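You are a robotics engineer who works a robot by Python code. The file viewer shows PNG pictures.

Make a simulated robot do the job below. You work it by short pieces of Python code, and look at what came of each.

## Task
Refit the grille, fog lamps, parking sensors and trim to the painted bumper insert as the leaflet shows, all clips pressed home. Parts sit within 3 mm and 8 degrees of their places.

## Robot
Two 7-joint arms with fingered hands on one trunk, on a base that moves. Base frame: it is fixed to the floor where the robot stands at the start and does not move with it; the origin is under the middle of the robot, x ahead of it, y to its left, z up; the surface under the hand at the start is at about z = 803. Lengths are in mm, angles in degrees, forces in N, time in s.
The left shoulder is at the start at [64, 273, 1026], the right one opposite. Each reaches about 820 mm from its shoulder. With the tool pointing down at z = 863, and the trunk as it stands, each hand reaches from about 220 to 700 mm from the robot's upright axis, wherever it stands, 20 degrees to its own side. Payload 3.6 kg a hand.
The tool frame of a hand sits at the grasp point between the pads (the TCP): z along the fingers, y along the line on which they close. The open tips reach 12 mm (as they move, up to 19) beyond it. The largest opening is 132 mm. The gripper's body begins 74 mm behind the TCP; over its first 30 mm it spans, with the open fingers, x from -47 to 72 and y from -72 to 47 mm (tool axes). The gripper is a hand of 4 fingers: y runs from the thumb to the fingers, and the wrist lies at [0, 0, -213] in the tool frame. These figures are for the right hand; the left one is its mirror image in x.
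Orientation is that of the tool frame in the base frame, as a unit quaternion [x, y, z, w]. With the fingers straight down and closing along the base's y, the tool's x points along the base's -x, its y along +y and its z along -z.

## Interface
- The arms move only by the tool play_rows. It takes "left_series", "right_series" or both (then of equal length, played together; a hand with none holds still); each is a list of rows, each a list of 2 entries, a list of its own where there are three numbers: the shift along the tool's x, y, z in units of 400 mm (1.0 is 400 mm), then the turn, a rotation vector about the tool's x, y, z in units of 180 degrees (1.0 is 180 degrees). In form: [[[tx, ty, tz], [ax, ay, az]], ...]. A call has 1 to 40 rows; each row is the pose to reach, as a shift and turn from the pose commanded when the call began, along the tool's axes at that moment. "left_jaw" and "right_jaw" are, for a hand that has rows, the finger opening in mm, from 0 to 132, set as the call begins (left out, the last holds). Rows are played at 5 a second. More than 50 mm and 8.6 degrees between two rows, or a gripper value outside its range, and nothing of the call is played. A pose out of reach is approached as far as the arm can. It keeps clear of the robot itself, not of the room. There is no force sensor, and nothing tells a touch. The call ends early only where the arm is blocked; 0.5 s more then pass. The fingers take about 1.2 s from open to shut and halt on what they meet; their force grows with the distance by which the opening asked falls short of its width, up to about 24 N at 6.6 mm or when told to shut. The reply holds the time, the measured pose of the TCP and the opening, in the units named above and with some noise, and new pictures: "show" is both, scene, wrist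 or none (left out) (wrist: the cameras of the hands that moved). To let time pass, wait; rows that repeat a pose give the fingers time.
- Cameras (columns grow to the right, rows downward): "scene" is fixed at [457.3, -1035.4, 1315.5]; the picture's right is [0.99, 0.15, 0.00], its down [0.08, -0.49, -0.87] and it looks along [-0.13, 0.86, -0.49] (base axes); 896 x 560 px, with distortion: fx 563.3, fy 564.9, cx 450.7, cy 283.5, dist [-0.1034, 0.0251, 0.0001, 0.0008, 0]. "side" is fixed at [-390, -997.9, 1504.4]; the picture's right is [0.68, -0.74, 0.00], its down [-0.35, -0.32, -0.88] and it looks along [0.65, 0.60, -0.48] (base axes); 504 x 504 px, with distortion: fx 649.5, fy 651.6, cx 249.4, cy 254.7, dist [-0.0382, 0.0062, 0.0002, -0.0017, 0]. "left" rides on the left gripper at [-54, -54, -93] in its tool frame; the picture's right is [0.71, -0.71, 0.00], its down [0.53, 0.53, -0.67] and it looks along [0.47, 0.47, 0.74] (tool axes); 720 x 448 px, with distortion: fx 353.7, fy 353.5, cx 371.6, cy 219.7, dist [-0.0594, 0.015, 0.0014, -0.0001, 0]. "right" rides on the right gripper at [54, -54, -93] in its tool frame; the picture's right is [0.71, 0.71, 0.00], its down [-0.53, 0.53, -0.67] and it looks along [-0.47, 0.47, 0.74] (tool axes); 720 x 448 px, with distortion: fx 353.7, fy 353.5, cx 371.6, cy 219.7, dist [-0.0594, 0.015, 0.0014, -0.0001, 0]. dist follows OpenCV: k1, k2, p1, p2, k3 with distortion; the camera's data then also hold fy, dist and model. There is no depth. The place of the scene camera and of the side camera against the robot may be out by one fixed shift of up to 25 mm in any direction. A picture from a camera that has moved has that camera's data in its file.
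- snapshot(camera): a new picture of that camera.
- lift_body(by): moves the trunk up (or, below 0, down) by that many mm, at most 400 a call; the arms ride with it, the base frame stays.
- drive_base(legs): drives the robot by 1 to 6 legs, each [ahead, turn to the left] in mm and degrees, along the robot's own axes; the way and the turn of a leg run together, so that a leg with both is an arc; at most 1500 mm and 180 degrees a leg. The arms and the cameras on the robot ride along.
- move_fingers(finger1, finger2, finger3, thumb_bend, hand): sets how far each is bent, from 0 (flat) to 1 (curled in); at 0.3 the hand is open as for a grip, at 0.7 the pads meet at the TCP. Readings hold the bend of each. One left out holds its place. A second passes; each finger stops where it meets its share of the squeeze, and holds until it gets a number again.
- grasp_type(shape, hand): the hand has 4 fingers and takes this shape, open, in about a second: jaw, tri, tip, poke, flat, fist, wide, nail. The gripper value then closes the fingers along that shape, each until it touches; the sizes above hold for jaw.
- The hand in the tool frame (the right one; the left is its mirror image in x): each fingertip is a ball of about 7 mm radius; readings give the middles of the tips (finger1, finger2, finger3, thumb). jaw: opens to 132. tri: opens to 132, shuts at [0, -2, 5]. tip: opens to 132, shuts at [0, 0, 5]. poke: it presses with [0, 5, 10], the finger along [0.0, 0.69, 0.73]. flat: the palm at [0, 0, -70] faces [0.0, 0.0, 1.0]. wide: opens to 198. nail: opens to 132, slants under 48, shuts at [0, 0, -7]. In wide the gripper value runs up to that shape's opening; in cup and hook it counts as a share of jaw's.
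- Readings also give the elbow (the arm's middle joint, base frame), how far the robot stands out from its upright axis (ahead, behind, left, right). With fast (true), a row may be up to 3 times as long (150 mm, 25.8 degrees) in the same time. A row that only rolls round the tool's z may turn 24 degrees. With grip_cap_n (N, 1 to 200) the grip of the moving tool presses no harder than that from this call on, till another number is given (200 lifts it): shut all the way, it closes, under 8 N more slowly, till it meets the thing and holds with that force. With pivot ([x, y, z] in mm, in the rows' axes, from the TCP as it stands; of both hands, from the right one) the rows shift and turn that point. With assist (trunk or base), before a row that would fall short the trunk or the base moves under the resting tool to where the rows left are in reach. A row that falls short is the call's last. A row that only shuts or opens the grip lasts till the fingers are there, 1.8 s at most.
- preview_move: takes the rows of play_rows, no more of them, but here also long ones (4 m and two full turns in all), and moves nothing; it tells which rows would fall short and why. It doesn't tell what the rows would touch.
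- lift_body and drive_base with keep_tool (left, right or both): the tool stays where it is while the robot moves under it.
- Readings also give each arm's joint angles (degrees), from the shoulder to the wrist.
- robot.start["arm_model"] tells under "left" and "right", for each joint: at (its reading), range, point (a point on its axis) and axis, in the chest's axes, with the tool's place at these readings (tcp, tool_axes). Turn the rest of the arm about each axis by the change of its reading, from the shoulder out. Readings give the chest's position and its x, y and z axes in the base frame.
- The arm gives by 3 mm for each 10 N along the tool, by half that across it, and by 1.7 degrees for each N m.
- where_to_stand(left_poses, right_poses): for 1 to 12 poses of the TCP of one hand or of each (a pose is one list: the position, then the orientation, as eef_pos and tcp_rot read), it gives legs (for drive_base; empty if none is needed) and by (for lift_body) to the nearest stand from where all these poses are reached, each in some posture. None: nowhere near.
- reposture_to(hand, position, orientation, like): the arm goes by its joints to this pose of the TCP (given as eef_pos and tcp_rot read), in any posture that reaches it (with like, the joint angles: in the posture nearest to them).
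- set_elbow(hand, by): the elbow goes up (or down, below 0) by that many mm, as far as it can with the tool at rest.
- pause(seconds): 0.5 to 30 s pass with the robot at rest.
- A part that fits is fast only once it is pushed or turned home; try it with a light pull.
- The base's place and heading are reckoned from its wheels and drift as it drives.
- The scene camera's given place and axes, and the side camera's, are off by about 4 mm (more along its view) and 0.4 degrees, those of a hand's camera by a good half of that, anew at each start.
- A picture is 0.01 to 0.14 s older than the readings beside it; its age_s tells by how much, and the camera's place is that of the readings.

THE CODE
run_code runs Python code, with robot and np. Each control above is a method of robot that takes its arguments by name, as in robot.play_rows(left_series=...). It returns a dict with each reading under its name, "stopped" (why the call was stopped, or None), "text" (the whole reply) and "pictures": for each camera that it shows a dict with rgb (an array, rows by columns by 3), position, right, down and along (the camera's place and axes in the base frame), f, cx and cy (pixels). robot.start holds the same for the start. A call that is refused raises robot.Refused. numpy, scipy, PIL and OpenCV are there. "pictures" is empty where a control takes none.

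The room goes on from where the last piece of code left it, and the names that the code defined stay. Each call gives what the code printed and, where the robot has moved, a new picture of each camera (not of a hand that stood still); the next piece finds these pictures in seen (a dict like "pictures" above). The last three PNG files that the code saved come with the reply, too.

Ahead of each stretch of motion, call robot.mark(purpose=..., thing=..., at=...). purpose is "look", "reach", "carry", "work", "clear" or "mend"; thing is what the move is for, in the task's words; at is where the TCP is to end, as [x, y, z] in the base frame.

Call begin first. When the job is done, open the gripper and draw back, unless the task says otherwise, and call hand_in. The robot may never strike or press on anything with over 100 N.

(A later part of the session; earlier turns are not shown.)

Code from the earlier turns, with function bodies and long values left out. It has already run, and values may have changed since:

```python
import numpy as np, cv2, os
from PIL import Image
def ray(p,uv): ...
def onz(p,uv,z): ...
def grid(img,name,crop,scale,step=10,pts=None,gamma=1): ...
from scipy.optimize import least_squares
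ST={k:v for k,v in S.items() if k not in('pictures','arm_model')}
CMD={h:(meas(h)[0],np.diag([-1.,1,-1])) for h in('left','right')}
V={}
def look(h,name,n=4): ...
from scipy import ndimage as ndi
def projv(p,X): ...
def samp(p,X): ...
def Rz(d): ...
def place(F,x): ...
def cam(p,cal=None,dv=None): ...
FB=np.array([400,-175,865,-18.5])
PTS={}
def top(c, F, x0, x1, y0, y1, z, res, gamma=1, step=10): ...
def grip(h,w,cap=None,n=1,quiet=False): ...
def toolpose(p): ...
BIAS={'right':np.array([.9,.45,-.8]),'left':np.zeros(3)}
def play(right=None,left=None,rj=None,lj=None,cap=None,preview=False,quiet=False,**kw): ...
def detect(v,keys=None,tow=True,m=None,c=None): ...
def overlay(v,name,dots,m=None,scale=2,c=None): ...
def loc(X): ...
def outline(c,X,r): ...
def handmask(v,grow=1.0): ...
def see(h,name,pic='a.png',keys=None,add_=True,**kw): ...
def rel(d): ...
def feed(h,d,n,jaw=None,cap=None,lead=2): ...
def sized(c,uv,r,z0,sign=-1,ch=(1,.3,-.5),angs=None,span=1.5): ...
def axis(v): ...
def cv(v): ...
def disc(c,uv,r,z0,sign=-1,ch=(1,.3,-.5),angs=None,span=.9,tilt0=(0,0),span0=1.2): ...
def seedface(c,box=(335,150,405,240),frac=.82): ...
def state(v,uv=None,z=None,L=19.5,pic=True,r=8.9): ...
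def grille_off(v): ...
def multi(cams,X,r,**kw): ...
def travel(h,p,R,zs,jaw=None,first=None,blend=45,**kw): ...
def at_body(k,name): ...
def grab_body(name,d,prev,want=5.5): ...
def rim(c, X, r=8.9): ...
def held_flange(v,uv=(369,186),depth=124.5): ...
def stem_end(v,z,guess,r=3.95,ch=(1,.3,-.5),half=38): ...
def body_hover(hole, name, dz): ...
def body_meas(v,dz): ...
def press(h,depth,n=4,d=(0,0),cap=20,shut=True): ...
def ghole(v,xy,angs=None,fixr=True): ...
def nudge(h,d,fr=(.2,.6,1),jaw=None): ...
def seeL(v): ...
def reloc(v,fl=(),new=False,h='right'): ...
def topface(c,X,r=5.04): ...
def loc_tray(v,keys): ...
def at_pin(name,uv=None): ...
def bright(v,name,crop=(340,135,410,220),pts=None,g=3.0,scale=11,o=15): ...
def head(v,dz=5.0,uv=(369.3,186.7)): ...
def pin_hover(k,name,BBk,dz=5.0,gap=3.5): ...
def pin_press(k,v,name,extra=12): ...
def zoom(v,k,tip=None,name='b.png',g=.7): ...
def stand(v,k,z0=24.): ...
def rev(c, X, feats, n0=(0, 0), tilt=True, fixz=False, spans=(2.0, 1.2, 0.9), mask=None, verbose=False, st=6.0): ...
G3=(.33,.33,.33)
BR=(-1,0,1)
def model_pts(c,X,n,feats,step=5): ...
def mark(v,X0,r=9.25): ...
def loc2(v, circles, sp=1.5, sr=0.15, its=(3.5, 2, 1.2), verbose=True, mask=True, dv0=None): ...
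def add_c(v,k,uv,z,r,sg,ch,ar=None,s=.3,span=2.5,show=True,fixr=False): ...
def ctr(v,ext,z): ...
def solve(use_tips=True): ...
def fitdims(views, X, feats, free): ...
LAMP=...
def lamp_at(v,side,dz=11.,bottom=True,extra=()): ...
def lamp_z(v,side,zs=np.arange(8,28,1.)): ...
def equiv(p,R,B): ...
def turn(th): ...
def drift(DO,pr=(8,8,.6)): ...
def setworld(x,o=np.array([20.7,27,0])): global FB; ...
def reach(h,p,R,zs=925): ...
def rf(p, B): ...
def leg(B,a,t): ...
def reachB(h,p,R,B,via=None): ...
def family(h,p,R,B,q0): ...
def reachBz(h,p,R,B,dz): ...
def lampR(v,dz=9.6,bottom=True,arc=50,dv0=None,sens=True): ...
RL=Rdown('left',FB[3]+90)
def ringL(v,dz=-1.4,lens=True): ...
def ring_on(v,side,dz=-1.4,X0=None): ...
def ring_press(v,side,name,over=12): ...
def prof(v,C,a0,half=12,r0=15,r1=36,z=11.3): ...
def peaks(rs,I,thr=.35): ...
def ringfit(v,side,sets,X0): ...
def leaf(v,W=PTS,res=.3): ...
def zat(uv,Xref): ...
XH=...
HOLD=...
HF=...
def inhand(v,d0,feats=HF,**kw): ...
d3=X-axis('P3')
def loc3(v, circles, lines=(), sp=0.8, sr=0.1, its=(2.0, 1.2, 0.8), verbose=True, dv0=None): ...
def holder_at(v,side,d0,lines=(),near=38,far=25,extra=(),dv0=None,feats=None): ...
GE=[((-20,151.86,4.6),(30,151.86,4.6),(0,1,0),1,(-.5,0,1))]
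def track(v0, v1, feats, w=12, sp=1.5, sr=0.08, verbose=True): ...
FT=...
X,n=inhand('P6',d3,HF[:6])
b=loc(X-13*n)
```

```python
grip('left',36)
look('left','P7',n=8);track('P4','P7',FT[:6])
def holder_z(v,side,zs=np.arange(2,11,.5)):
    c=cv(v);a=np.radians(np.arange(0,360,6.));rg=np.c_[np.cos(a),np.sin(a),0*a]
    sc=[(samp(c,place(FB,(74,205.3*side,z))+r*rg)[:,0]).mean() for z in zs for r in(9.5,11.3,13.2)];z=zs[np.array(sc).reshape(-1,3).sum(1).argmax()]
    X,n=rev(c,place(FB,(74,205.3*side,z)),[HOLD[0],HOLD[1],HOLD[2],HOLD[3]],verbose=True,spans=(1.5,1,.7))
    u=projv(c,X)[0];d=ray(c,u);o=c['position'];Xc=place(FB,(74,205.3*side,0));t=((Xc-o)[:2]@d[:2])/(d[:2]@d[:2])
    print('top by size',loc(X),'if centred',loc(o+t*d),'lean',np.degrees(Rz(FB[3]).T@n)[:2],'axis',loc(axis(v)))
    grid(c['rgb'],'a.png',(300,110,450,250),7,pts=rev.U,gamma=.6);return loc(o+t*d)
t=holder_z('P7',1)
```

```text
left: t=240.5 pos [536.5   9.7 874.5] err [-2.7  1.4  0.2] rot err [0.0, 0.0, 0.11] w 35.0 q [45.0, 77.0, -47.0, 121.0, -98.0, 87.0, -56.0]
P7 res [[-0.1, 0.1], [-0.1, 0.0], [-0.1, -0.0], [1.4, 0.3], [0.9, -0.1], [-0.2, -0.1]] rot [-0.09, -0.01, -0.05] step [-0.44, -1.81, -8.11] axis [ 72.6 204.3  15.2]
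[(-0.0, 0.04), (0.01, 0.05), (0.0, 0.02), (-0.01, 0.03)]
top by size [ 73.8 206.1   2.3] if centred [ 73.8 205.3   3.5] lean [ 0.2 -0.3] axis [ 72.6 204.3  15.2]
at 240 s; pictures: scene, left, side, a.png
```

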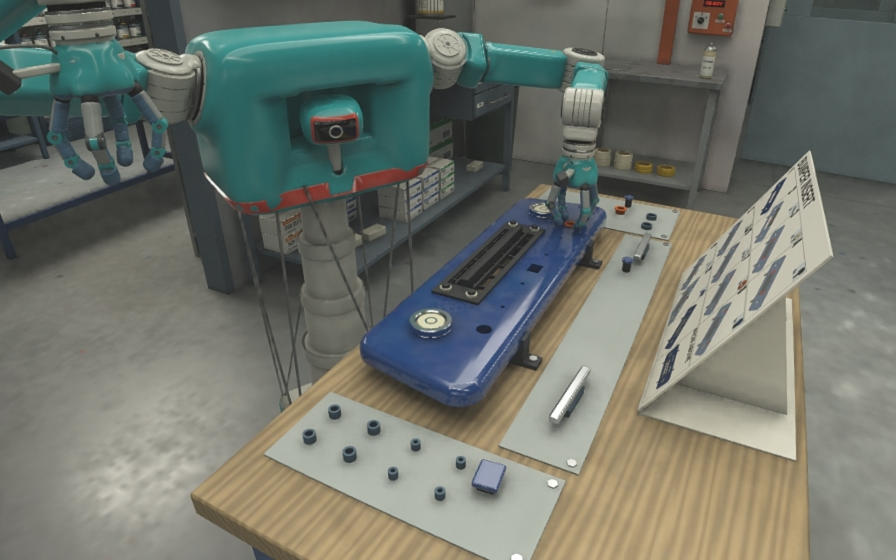

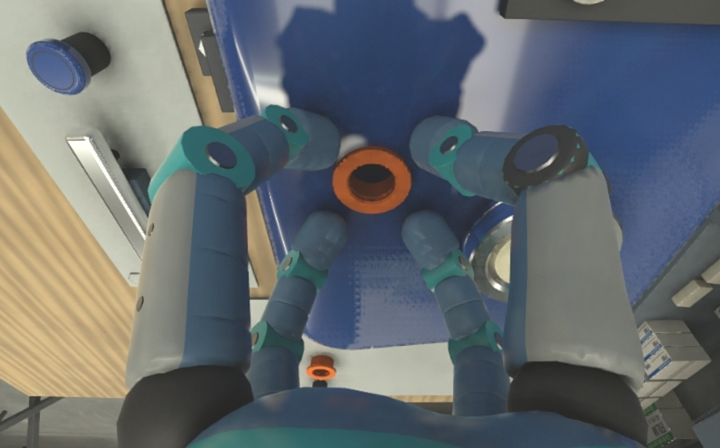

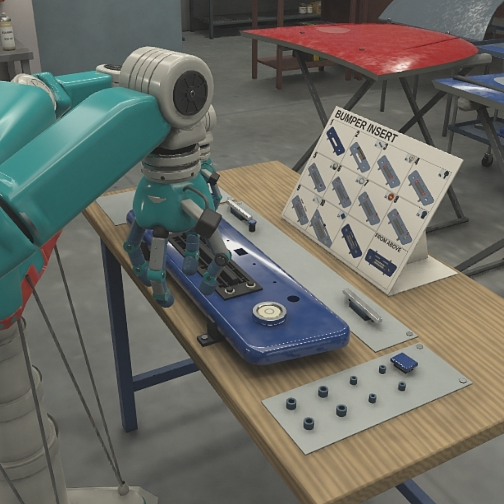

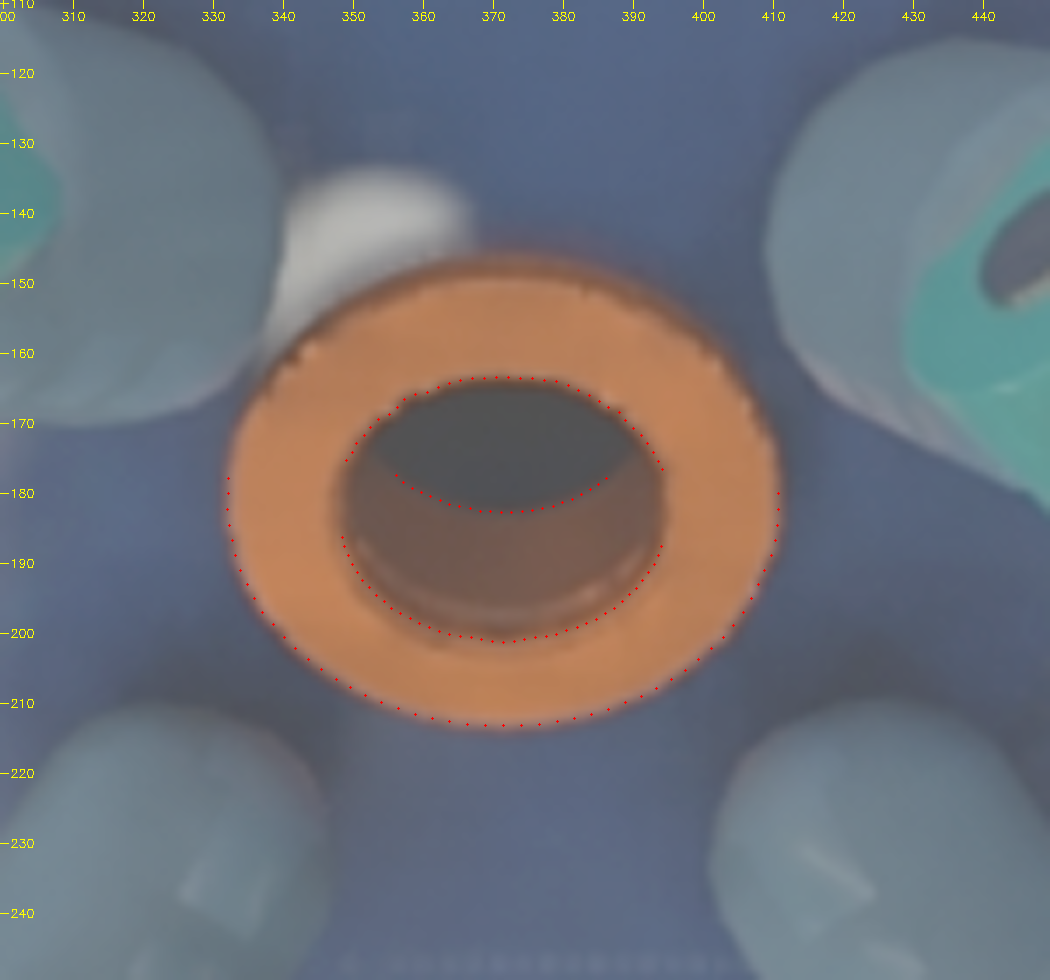

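```python
def cap_press(v,X,ztop,jaw,name,over=10,clear=3.2,n=4):
    robot.mark(purpose='work',thing=name,at=place(FB,(X[0],X[1],ztop+13.3)).tolist())
    a=loc(axis(v));d=rel(np.array([X[0],X[1],ztop+13.7+clear])-a);p0,R0=CMD['left'];p1=p0+d
    play(left=[(p0+d*.7,R0),(p1,R0)],quiet=True)
    play(left=[(p1,R0)]*2+[(p1-[0,0,(clear+over)*(i+1)/n],R0) for i in range(n)],lj=jaw,cap=20)
cap_press('P7',(73.6,205.3),3,10,'sensor holder 1',over=10)
look('left','P8',n=6);track('P4','P8',FT[:3]+FT[5:6],sr=.3);print(ST['left_fingertips'])
c=cam('P1');X2,n=rev(c,np.r_[PTS['or2'][:2],XH[2]+.7],[HOLD[0],HOLD[1],HOLD[2]],verbose=True,spans=(2.5,1.5,1,.8),tilt=False,fixz=True);X1,n=rev(c,XH+[0,0,.7],HOLD,tilt=False,fixz=True)
print('or2-or1',X2-X1,PTS['or2']-PTS['or1'])
CMD_or1=np.r_[PTS['or1'][:2],819.3]-BIAS['left']
p=CMD_or1+np.r_[(X2-X1)[:2]+[-.9,-.1],.2]
robot.mark(purpose='reach',thing='sensor holder 2',at=(p+BIAS['left']).tolist())
travel('left',p,RL,900,jaw=44,first=(18,),blend=30,v=42)
look('left','Q1',n=10);X,n=inhand('Q1',[0,0,-5],HOLD);print(toolpose('Q1')[0])
grid(cv('Q1')['rgb'],'a.png',(290,100,460,250),7,pts=rev.U,gamma=.8)
```

```text
left: t=243.0 pos [538.4   9.1 874.8] err [-2.1  0.2  9. ] rot err [-0.35, 0.09, 0.01] w 11.0 q [45.0, 77.0, -47.0, 120.0, -98.0, 87.0, -57.0]
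P8 res [[-0.0, 0.3], [-1.0, -0.0], [0.0, -0.1], [0.1, -0.1]] rot [-0.14, -0.2, -0.11] step [0.3, -1.4, -7.63] axis [ 73.4 204.7  15.7]
[[-11.0, -0.2, 5.2], [0.4, 10.3, 5.0], [11.0, -0.4, 4.7], [0.7, -10.6, 5.8]]
[(0.02, 0.05), (0.09, 0.04), (0.02, 0.05)]
or2-or1 [20.2 43.1 -0. ] [20.3 42.7 -0.5]
left: t=245.8 pos [667.6 234.3 818.2] err [-1.8  0.4 -1.3] rot err [0.02, 0.26, 0.01] w 44.9 q [19.0, 104.0, -50.0, 99.0, -79.0, 55.0, -105.0]
[(0.01, 0.03), (0.01, 0.05), (-0.0, 0.02), (-0.01, 0.04), (0.0, 0.01)]
Q1 in hand [0.53, -1.09, -4.68] lean [0.1, -0.8]
[668.5 237.  818.9]
at 246 s; pictures: scene, left, side, a.png
```

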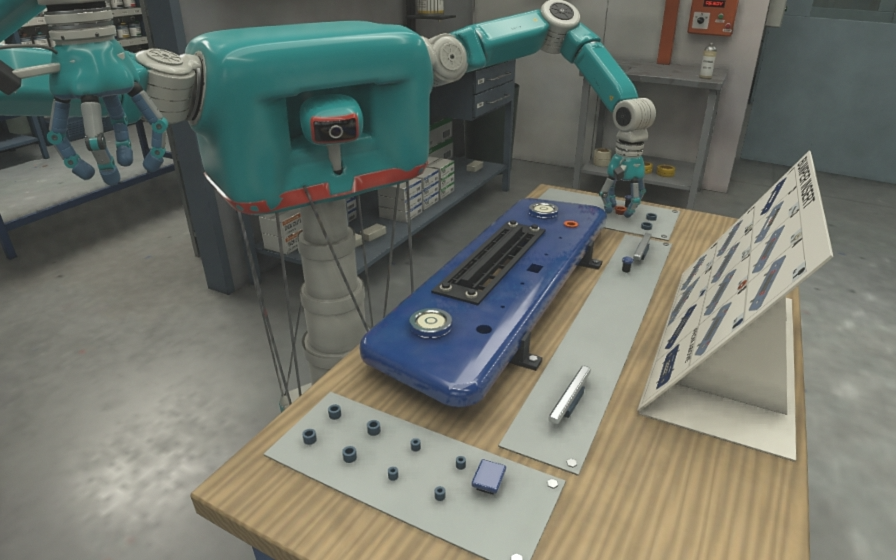

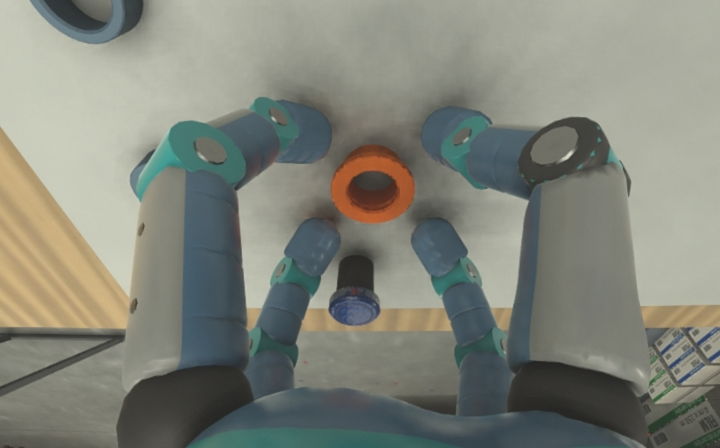

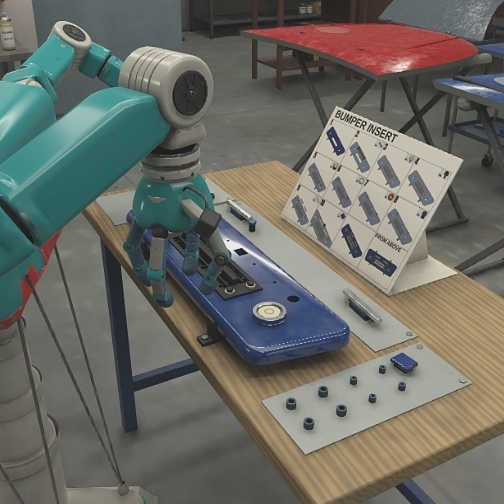

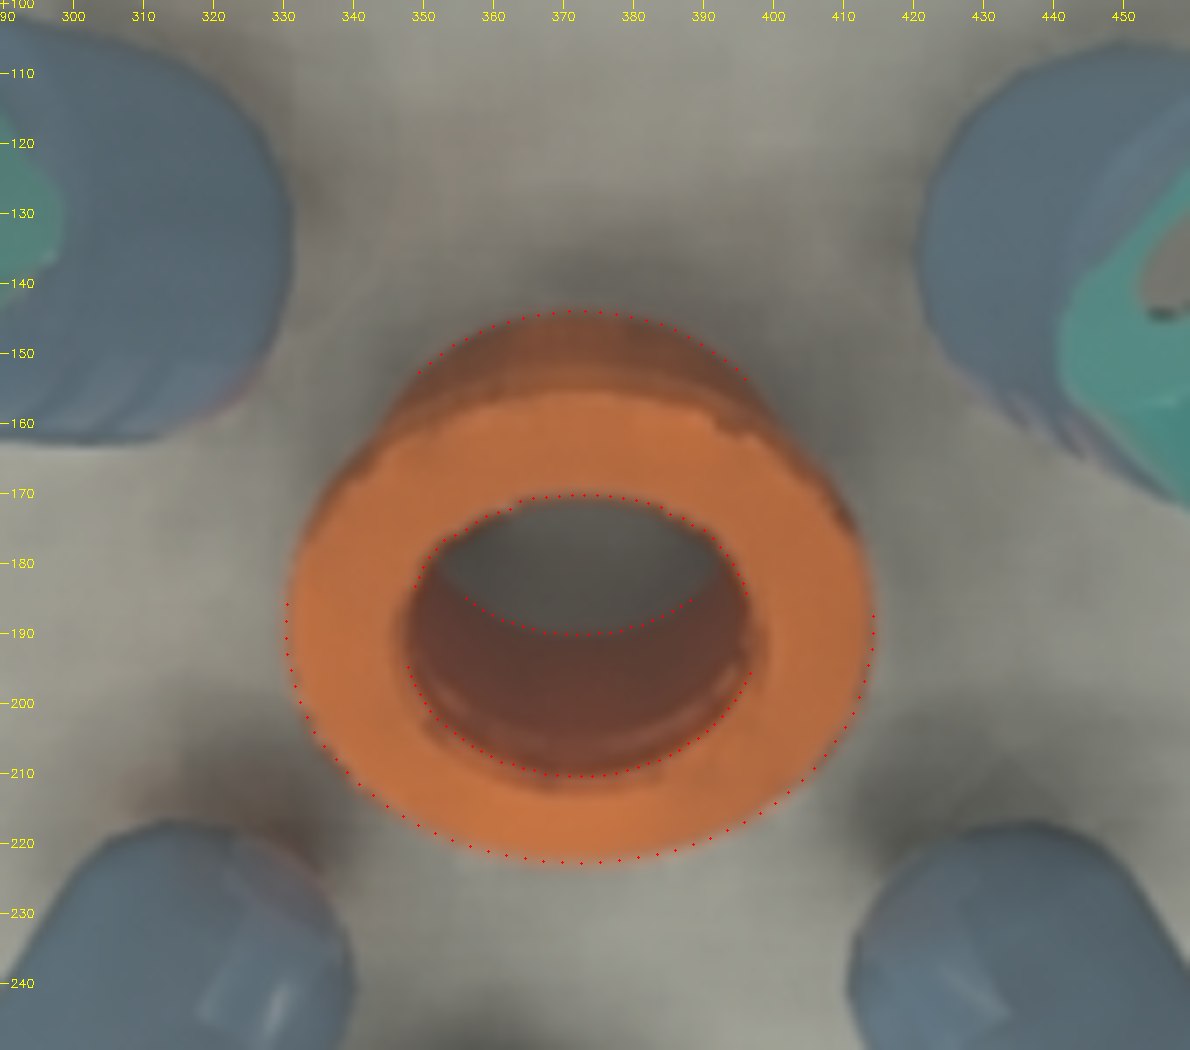

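```python
feed('left',(0,-.7,.8),1,lead=1)
grip('left',0,cap=2.5)
look('left','Q2',n=8);print(ST['left_fingertips']);X,n=inhand('Q2',[1,0,-5.7]);dq=X-axis('Q2')
if -6.8<dq[2]<-4.3 and np.degrees(np.hypot(*n[:2]))<3:
    p=place(FB,(74,-205.3,4.5+18.7))-[dq[0],dq[1],0]
    robot.mark(purpose='carry',thing='sensor holder 2',at=p.tolist())
    travel('left',p-[-.8,.6,-.6],RL,905,first=(3,10,24),blend=25,v=44)
    look('left','Q3',n=10);c=cam('Q3');print(ST['left_fingertips'])
    a=np.arange(0,6.3,.12);rg=np.c_[np.cos(a),np.sin(a),0*a]
    overlay('Q3','b.png',place(FB,np.r_[(5.9,-235.2,11.3)+9.03*rg,(5.9,-235.2,13)+22.8*rg,(74,-205.3,0)+11.3*rg,(74.05,-138.3,0)+3.2*rg[::4],(74.05,-58,0)+3.2*rg[::4]]))
```

```text
left: t=246.2 pos [667.2 234.5 820.9] err [-2.2  1.3  0.6] rot err [0.06, 0.1, 0.11] w 44.9 q [19.0, 104.0, -50.0, 99.0, -79.0, 55.0, -105.0]
left: t=247.5 pos [667.3 234.5 821.4] err [-2.1  1.3  1.1] rot err [-0.1, 0.06, 0.01] w 22.6 q [19.0, 104.0, -50.0, 99.0, -79.0, 55.0, -105.0]
[[-18.7, 0.3, 6.2], [0.2, 20.6, 6.1], [18.3, 0.5, 5.6], [-0.3, -18.6, 4.3]]
[(0.02, 0.03), (0.03, 0.05), (-0.01, 0.01), (-0.02, 0.04), (-0.01, 0.0), (-0.02, 0.02), (-0.03, 0.01)]
Q2 in hand [1.14, 1.87, -6.2] lean [0.4, -0.6]
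left: t=252.6 pos [ 405.4 -379.4  881.3] err [-0.8  0.9 -1.2] rot err [0.06, 0.1, 0.01] w 24.3 q [88.0, 1.0, -63.0, 30.0, -104.0, 88.0, -64.0]
[[-18.8, -1.0, 4.6], [-0.2, 20.0, 4.8], [19.5, 0.8, 4.0], [-0.3, -18.6, 4.3]]
at 253 s; pictures: scene, left, side, b.png
```

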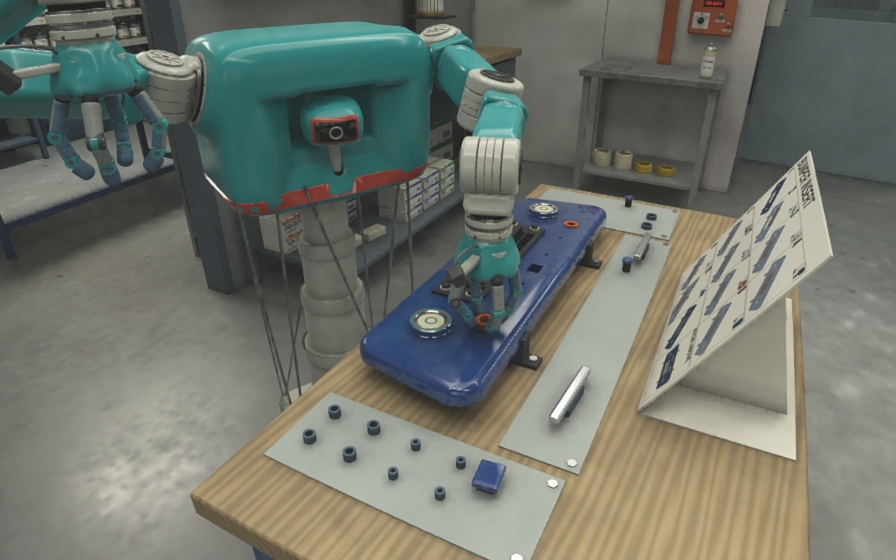

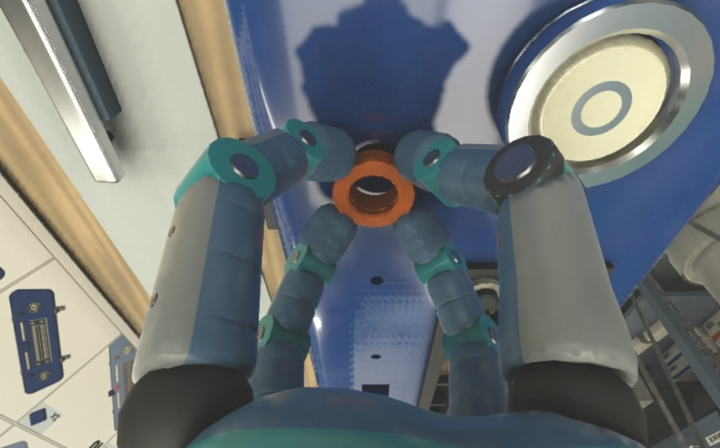

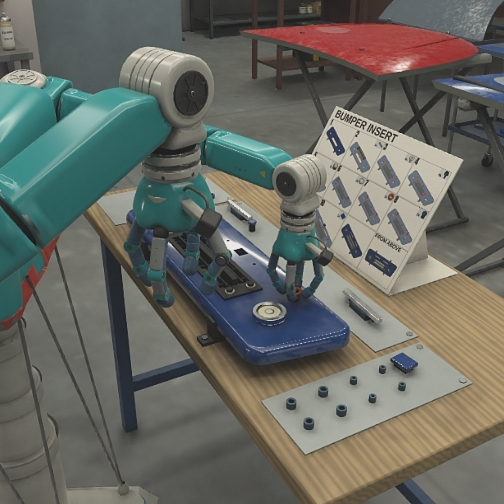

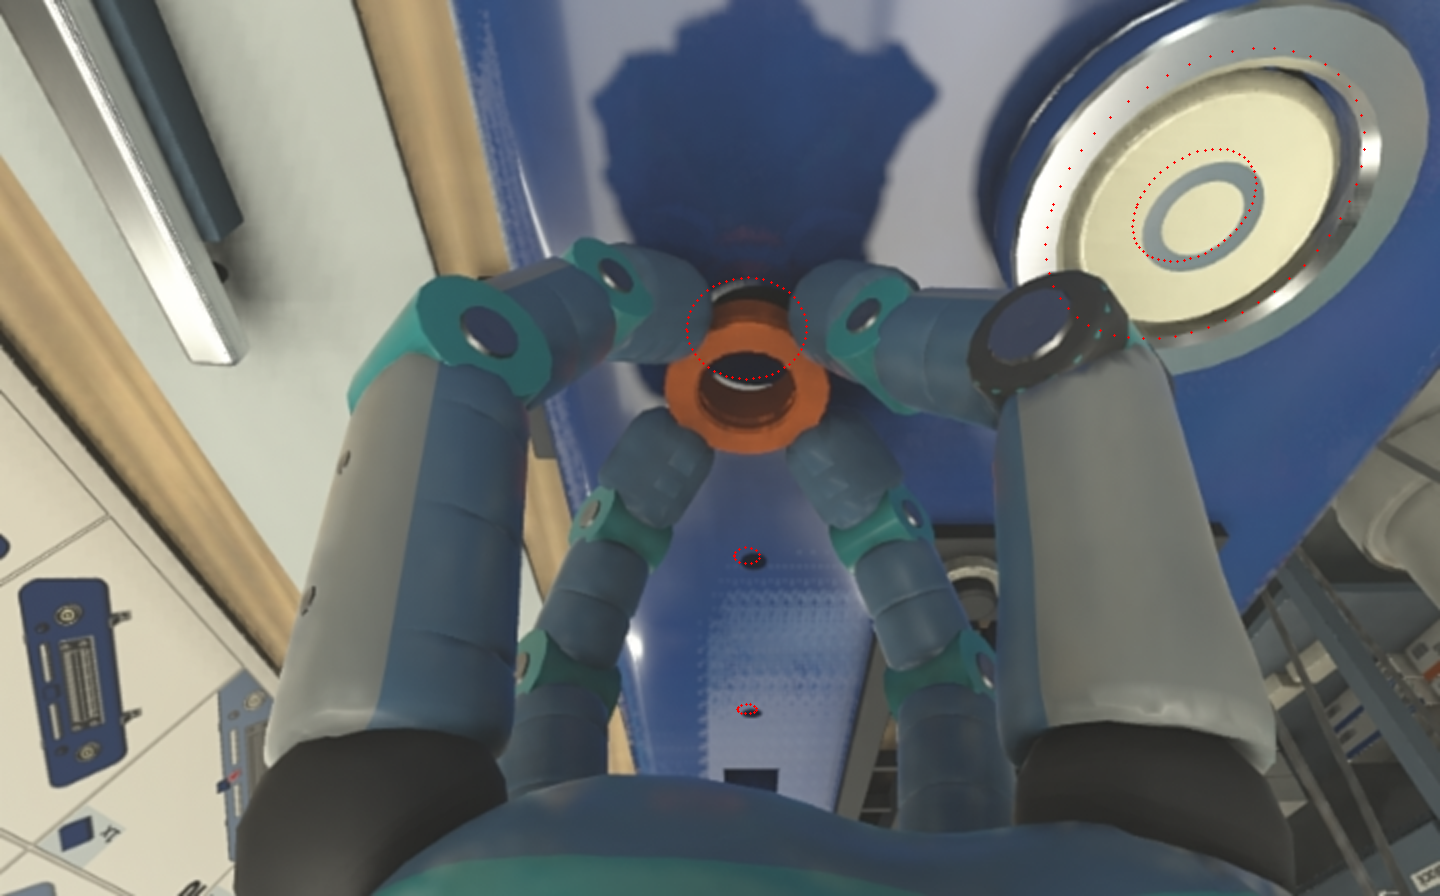

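```python
TR_=[((74.05,-138.3,0),3.15,1,(0,0,1),None),((74.05,-58,0),3.1,1,(0,0,1),None)]
LM=[((5.9,-235.2,11.3),9.03,-1,BR,None)]
c=loc3('Q3',TR_+LM,its=(3,2.5,1.5),sp=1.5);dv0=V['Q3']['dv']
b=holder_at('Q3',-1,dq,extra=TR_,dv0=dv0,near=35,far=22)
c=cv('Q3');Xl,_=rev(c,place(FB,(5.9,-235.2,11.3)),LAMP[:2],tilt=False,verbose=True);print('lamp',loc(Xl),loc(onz(c,projv(c,Xl)[0],FB[2]+11.0)))
Xr,nr=rev(c,place(FB,(5.9,-235.2,13.2)),[(22.73,0,100,215,0,G3),(22.73,0,-60,0,0,G3),(29.18,-.6,110,215,-1,G3)],verbose=True,spans=(1.2,.8,.6));print('ring',loc(Xr),np.degrees(nr[:2]),loc(onz(c,projv(c,Xr)[0],FB[2]+13.0)))
grid(c['rgb'],'b.png',(480,0,720,200),5,pts=rev.U,gamma=.7)
```

```text
Q3 dv [2.05, -1.32, -0.24] [0.12, 0.08, -0.06] [(60, 0.1, 0.04), (60, 0.0, 0.04), (73, -0.06, 0.02)]
Q3 dv [1.83, -0.95, -0.66] [0.08, 0.02, -0.06] [(18, -0.05, 0.03), (10, -0.12, 0.03), (60, 0.06, 0.03), (60, 0.0, 0.02)]
[(0.0, 0.05), (-0.01, 0.05), (-0.02, 0.02), (-0.01, 0.01), (0.02, 0.01), (0.01, 0.04), (0.01, 0.02)]
Q3 in hand [1.2, 1.46, -5.68] lean [1.5, -1.0]
top [  75.9 -205.3   16.8] bottom [  75.6 -205.     3.8] off [1.59, 0.26] axis [  75.3 -207.    22.5]
[(-0.05, 0.01), (0.14, 0.02)]
lamp [   5.7 -234.7   10.7] [   5.9 -234.8   11. ]
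[(-0.02, 0.06), (-0.0, 0.03), (0.0, 0.05)]
ring [   6.5 -234.7   13.4] [2.2 0.2] [   6.2 -234.5   13. ]
at 253 s; pictures: a.png, b.png
```

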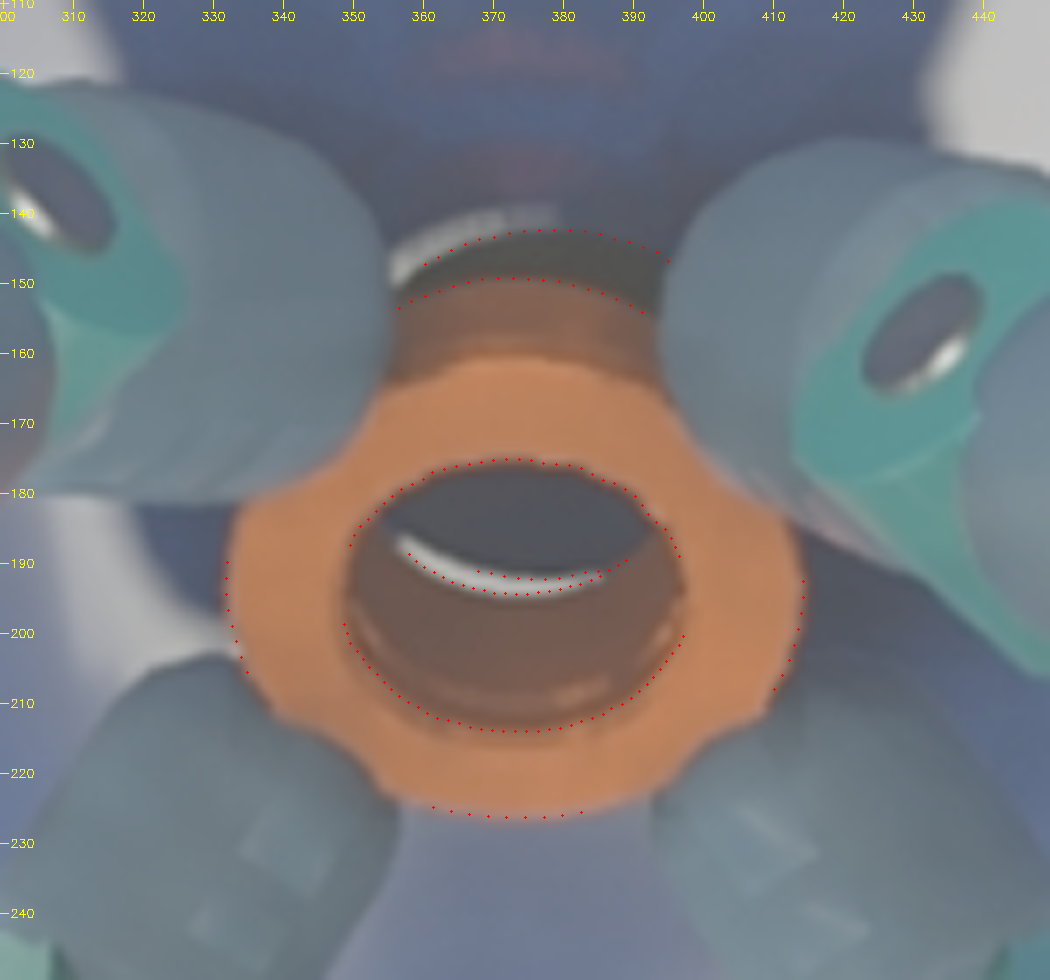

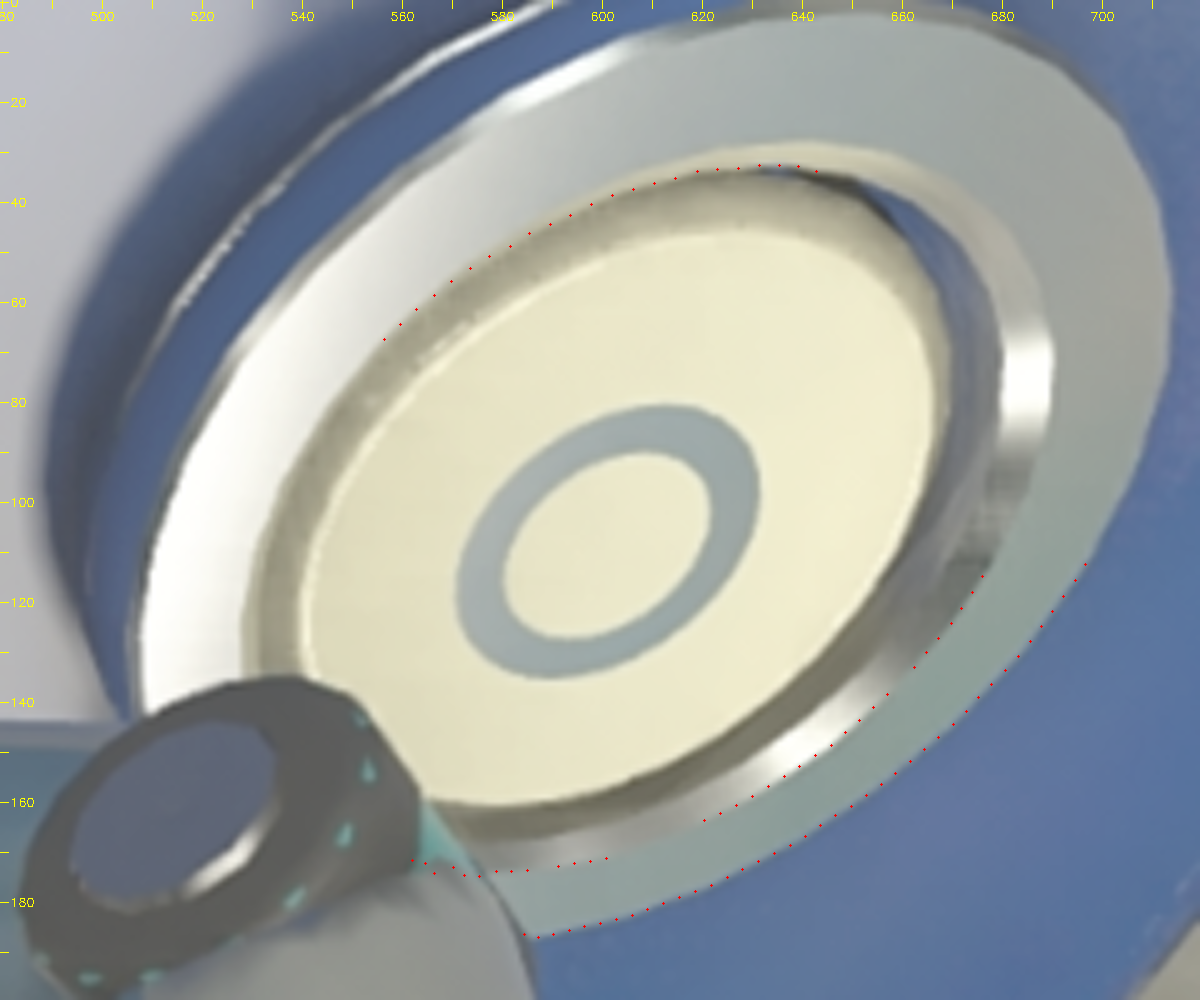

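```python
nudge('left',(-1.5,-.25,-2.6))
look('left','Q4',n=8)
LMq=[(tuple(loc(onz(cv('Q3'),projv(cv('Q3'),Xl)[0],FB[2]+11.0))),9.0,-1,BR,None)]
def reR(v):
    return loc3(v,TR_+LMq,its=(3,2,1.2),sp=1.5)
reR('Q3');a3=loc(axis('Q3'));reR('Q4');X,n=inhand('Q4',dq,HF[:6]);print('step',loc(axis('Q4'))-a3,'bottom',loc(X-13*n)-[74,-205.3,0],'by hand',b+loc(axis('Q4'))-a3-[74,-205.3,0])
grid(cv('Q4')['rgb'],'a.png',(300,110,450,250),7,pts=np.r_[rev.U,outline(cv('Q4'),place(FB,(74,-205.3,0)),11.32)],gamma=.6)
```

```text
left: t=253.3 pos [ 402.9 -380.1  879.3] err [-1.8 -0.  -0.6] rot err [0.06, 0.1, 0.01] w 24.1 q [88.0, 1.0, -63.0, 31.0, -104.0, 88.0, -63.0]
Q3 dv [1.96, -1.02, -0.77] [0.04, 0.07, -0.02] [(60, 0.09, 0.03), (60, 0.01, 0.04), (72, -0.04, 0.02)]
Q4 dv [1.59, -0.89, -0.09] [-0.02, 0.03, 0.18] [(60, 0.09, 0.07), (60, 0.06, 0.04), (72, -0.04, 0.02)]
[(0.0, 0.04), (-0.01, 0.05), (-0.03, 0.03), (-0.0, 0.02), (0.03, 0.01), (-0.0, 0.02)]
Q4 in hand [1.14, 1.57, -5.64] lean [1.1, -0.5]
step [-2.2 -0.5 -2.3] bottom [-0.5 -0.2  1.5] by hand [-0.6 -0.2  1.5]
at 253 s; pictures: scene, side, a.png
```

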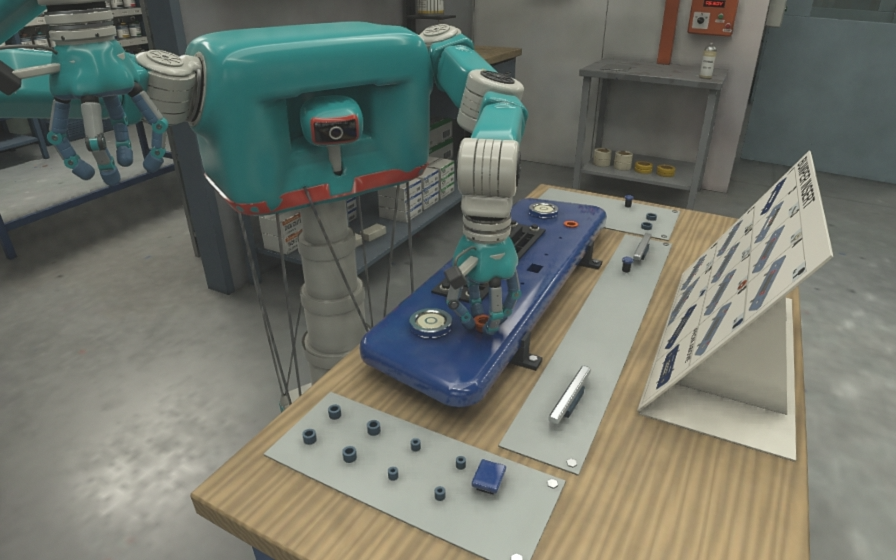

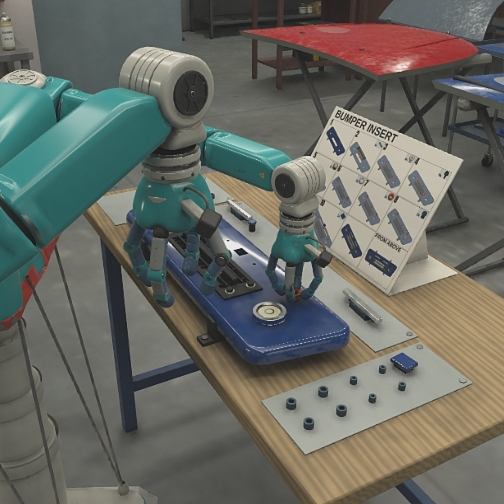

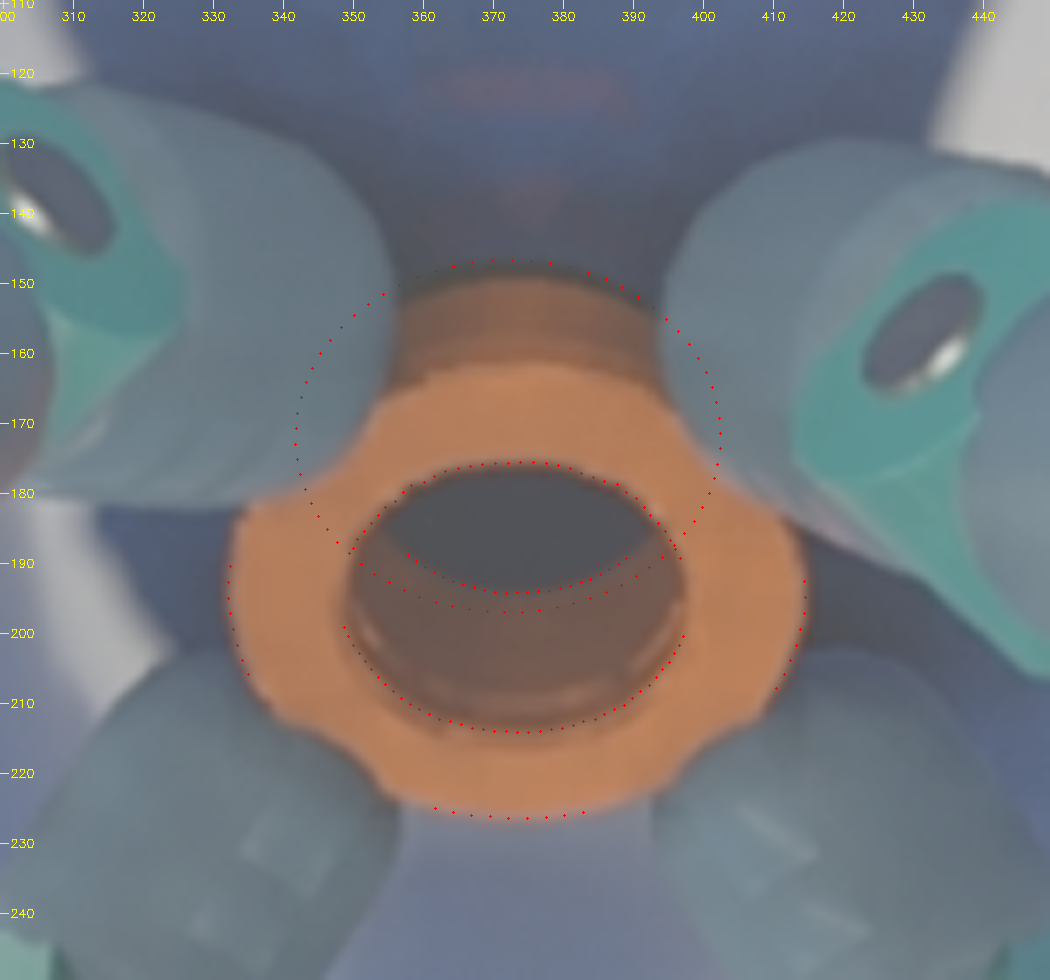

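```python
nudge('left',(.35,.1,-5.0),fr=(.1,.4,.7,1))
look('left','Q5',n=8);reR('Q5');X,n=inhand('Q5',dq,HF[:6]);bb=loc(X-13*n)-[74,-205.3,0];print('bottom',bb,'axis',loc(axis('Q5')))
grid(cv('Q5')['rgb'],'b.png',(300,110,450,250),7,pts=np.r_[rev.U,outline(cv('Q5'),place(FB,(74,-205.3,0)),11.32)],gamma=.6)
if bb[2]<-2 and np.degrees(np.hypot(*n[:2]))<4:
    grip('left',36)
    look('left','Q6',n=8);reR('Q6');t=holder_z('Q6',-1)
```

```text
left: t=254.4 pos [ 404.9 -380.3  874.9] err [-0.1 -0.2 -0. ] rot err [0.06, 0.1, 0.01] w 24.5 q [88.0, 1.0, -63.0, 30.0, -104.0, 88.0, -64.0]
Q5 dv [2.47, -1.6, -0.4] [-0.03, 0.0, 0.02] [(60, 0.08, 0.05), (60, 0.05, 0.05), (72, -0.04, 0.01)]
[(-0.01, 0.03), (-0.01, 0.04), (-0.03, 0.02), (0.0, 0.01), (0.04, 0.01), (-0.01, 0.02)]
Q5 in hand [1.01, 1.9, -5.22] lean [-0.6, 0.7]
bottom [ 0.3  0.1 -2.3] axis [  73.9 -207.1   15.9]
left: t=255.6 pos [ 404.9 -380.5  874.4] err [-0.1 -0.4 -0.5] rot err [0.06, 0.1, 0.01] w 34.8 q [88.0, 1.0, -63.0, 30.0, -104.0, 88.0, -64.0]
Q6 dv [2.47, -1.66, -0.48] [-0.05, 0.02, 0.06] [(60, 0.1, 0.05), (60, 0.04, 0.06), (66, -0.04, 0.02)]
[(-0.0, 0.04), (-0.01, 0.05), (0.0, 0.03), (-0.01, 0.02)]
top by size [  73.9 -205.     2.1] if centred [  73.9 -205.3    2.5] lean [ 0.3 -0.4] axis [  73.9 -207.3   15.3]
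at 256 s; pictures: scene, left, side, b.png, a.png
```

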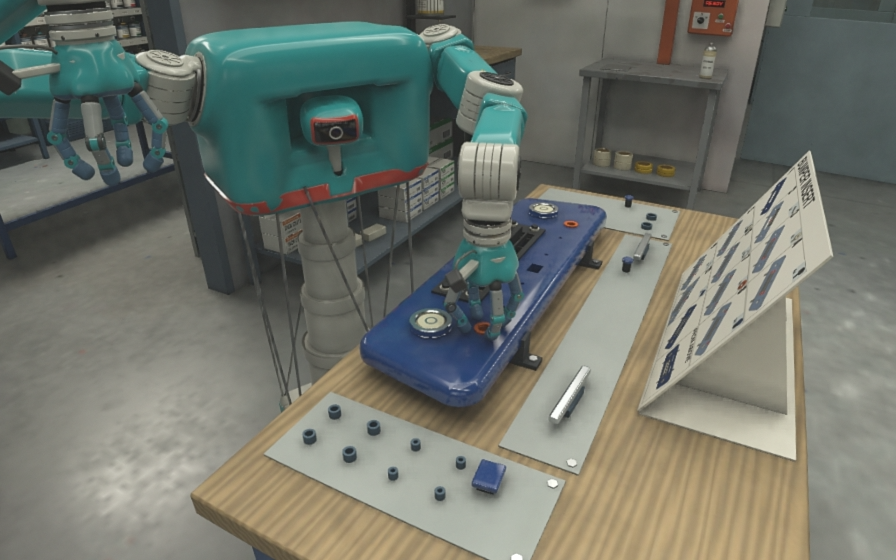

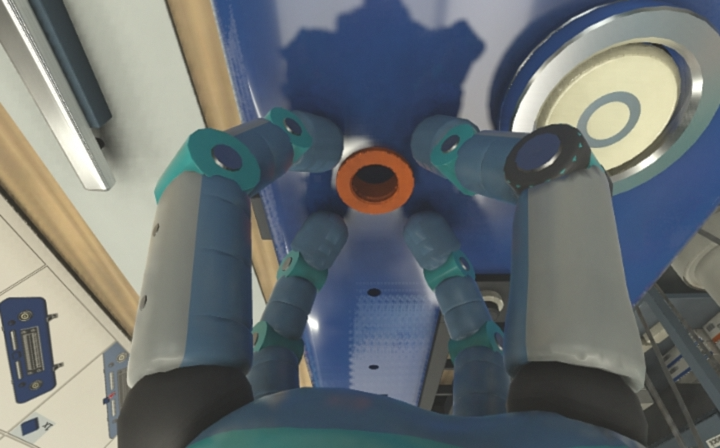

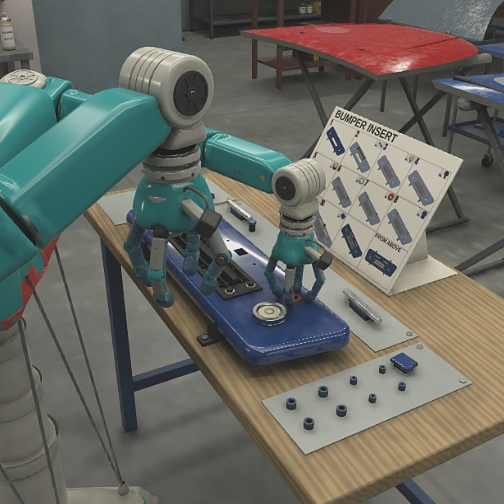

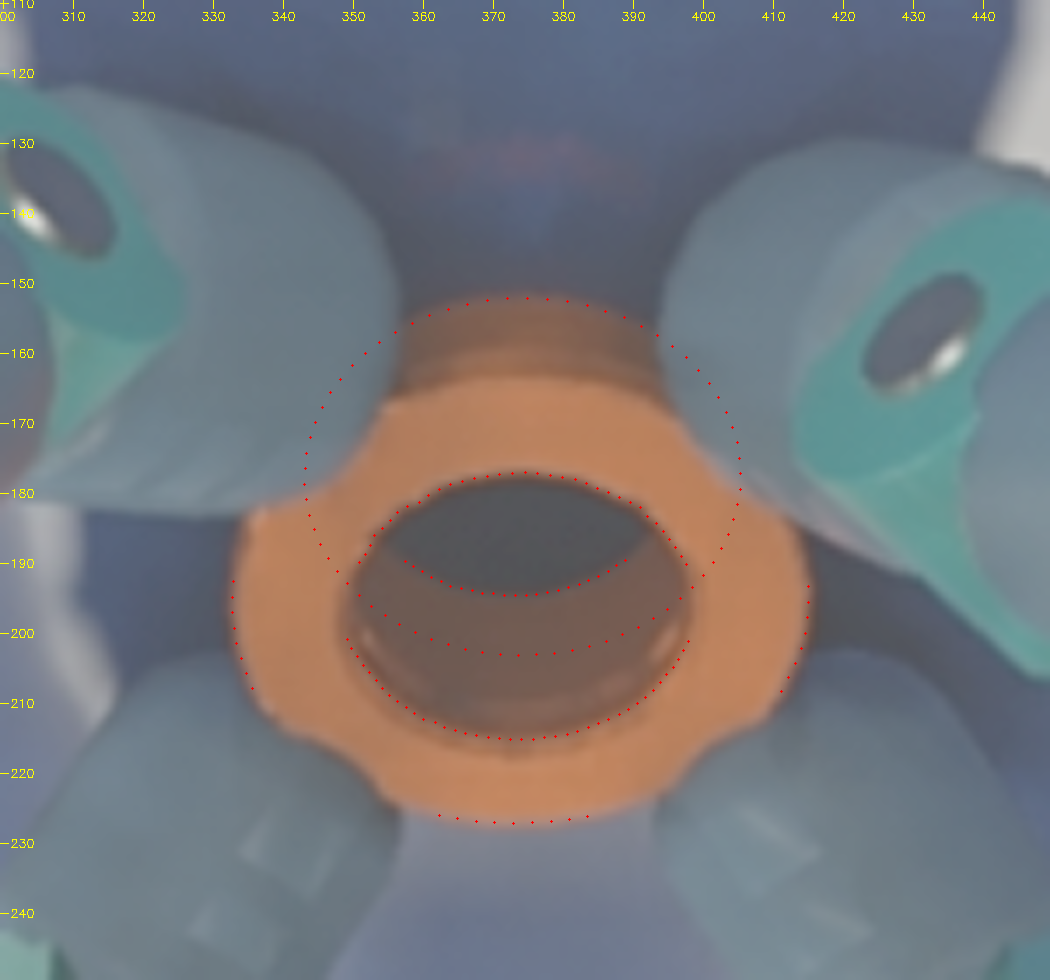

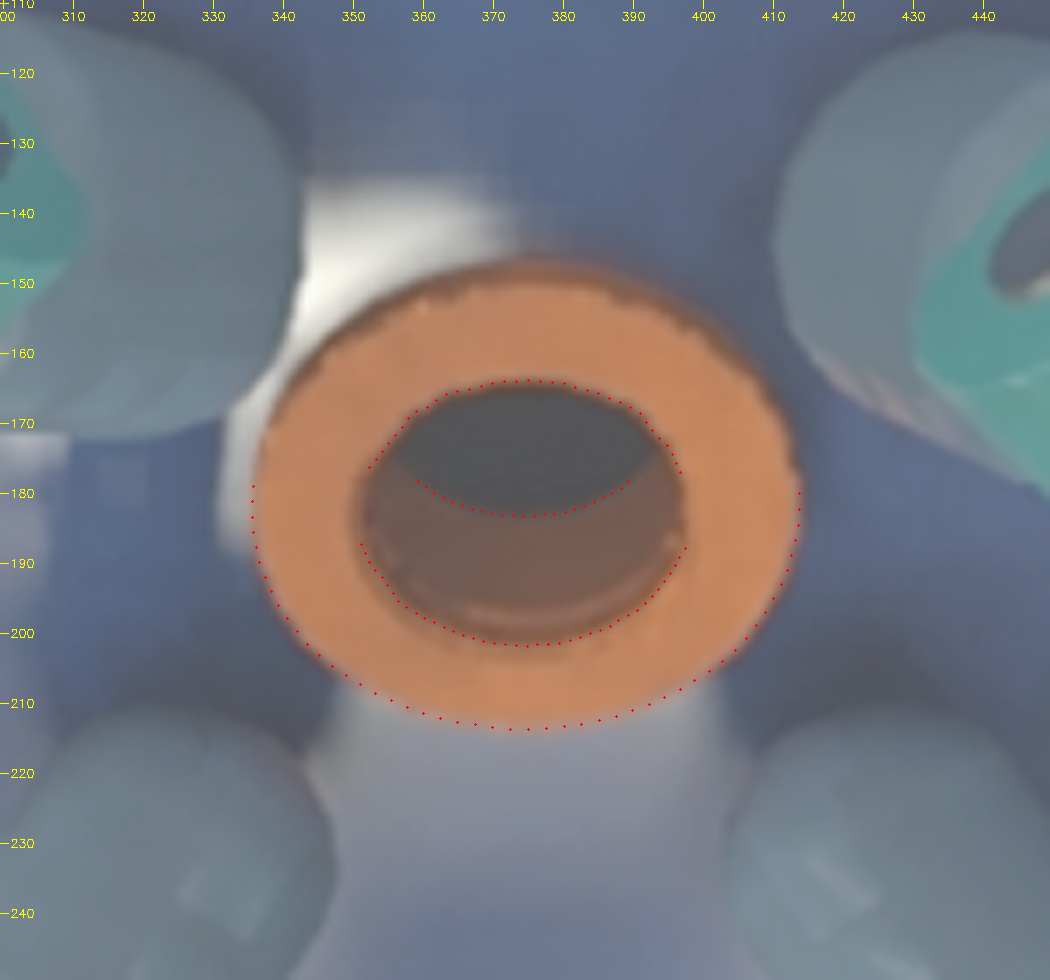

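```python
cap_press('Q6',(73.8,-204.9),2.7,10,'sensor holder 2',over=10)
look('left','Q7',n=6);reR('Q7');print(loc(axis('Q7')))
print(loc(PTS['s1']),loc(PTS['s2']))
c=cv('P4');z=825.7-FB[2]
a=top(c,FB,165,245,145,325,z,.2,gamma=.8);b_=top(c,FB,165,245,145,325,818-FB[2],.2,gamma=.8);Image.fromarray(np.vstack([a,b_])).save('a.png')
c=cam('Q1');X=PTS['s2'];grid(c['rgb'],'b.png',(310,245,400,335),9,pts=np.r_[outline(c,X,10.5),outline(c,X-[0,0,22.8],7.9)],gamma=.6)
grid(V['P6']['rgb'],'c.png',(15,20,125,105),9,gamma=.6)
```

```text
left: t=258.5 pos [ 404.7 -378.4  874.8] err [-1.  -0.6  8.8] rot err [-0.26, 0.02, -0.15] w 10.8 q [87.0, 2.0, -64.0, 32.0, -104.0, 88.0, -63.0]
Q7 dv [0.82, -0.53, -0.64] [0.02, 0.02, 0.17] [(60, 0.1, 0.04), (60, 0.05, 0.06), (72, -0.04, 0.02)]
[  73.2 -204.7   16.3]
[197.4 174.4 -32.7] [129.8 511.4 -33.1]
at 259 s; pictures: scene, left, side, a.png, b.png, c.png
```

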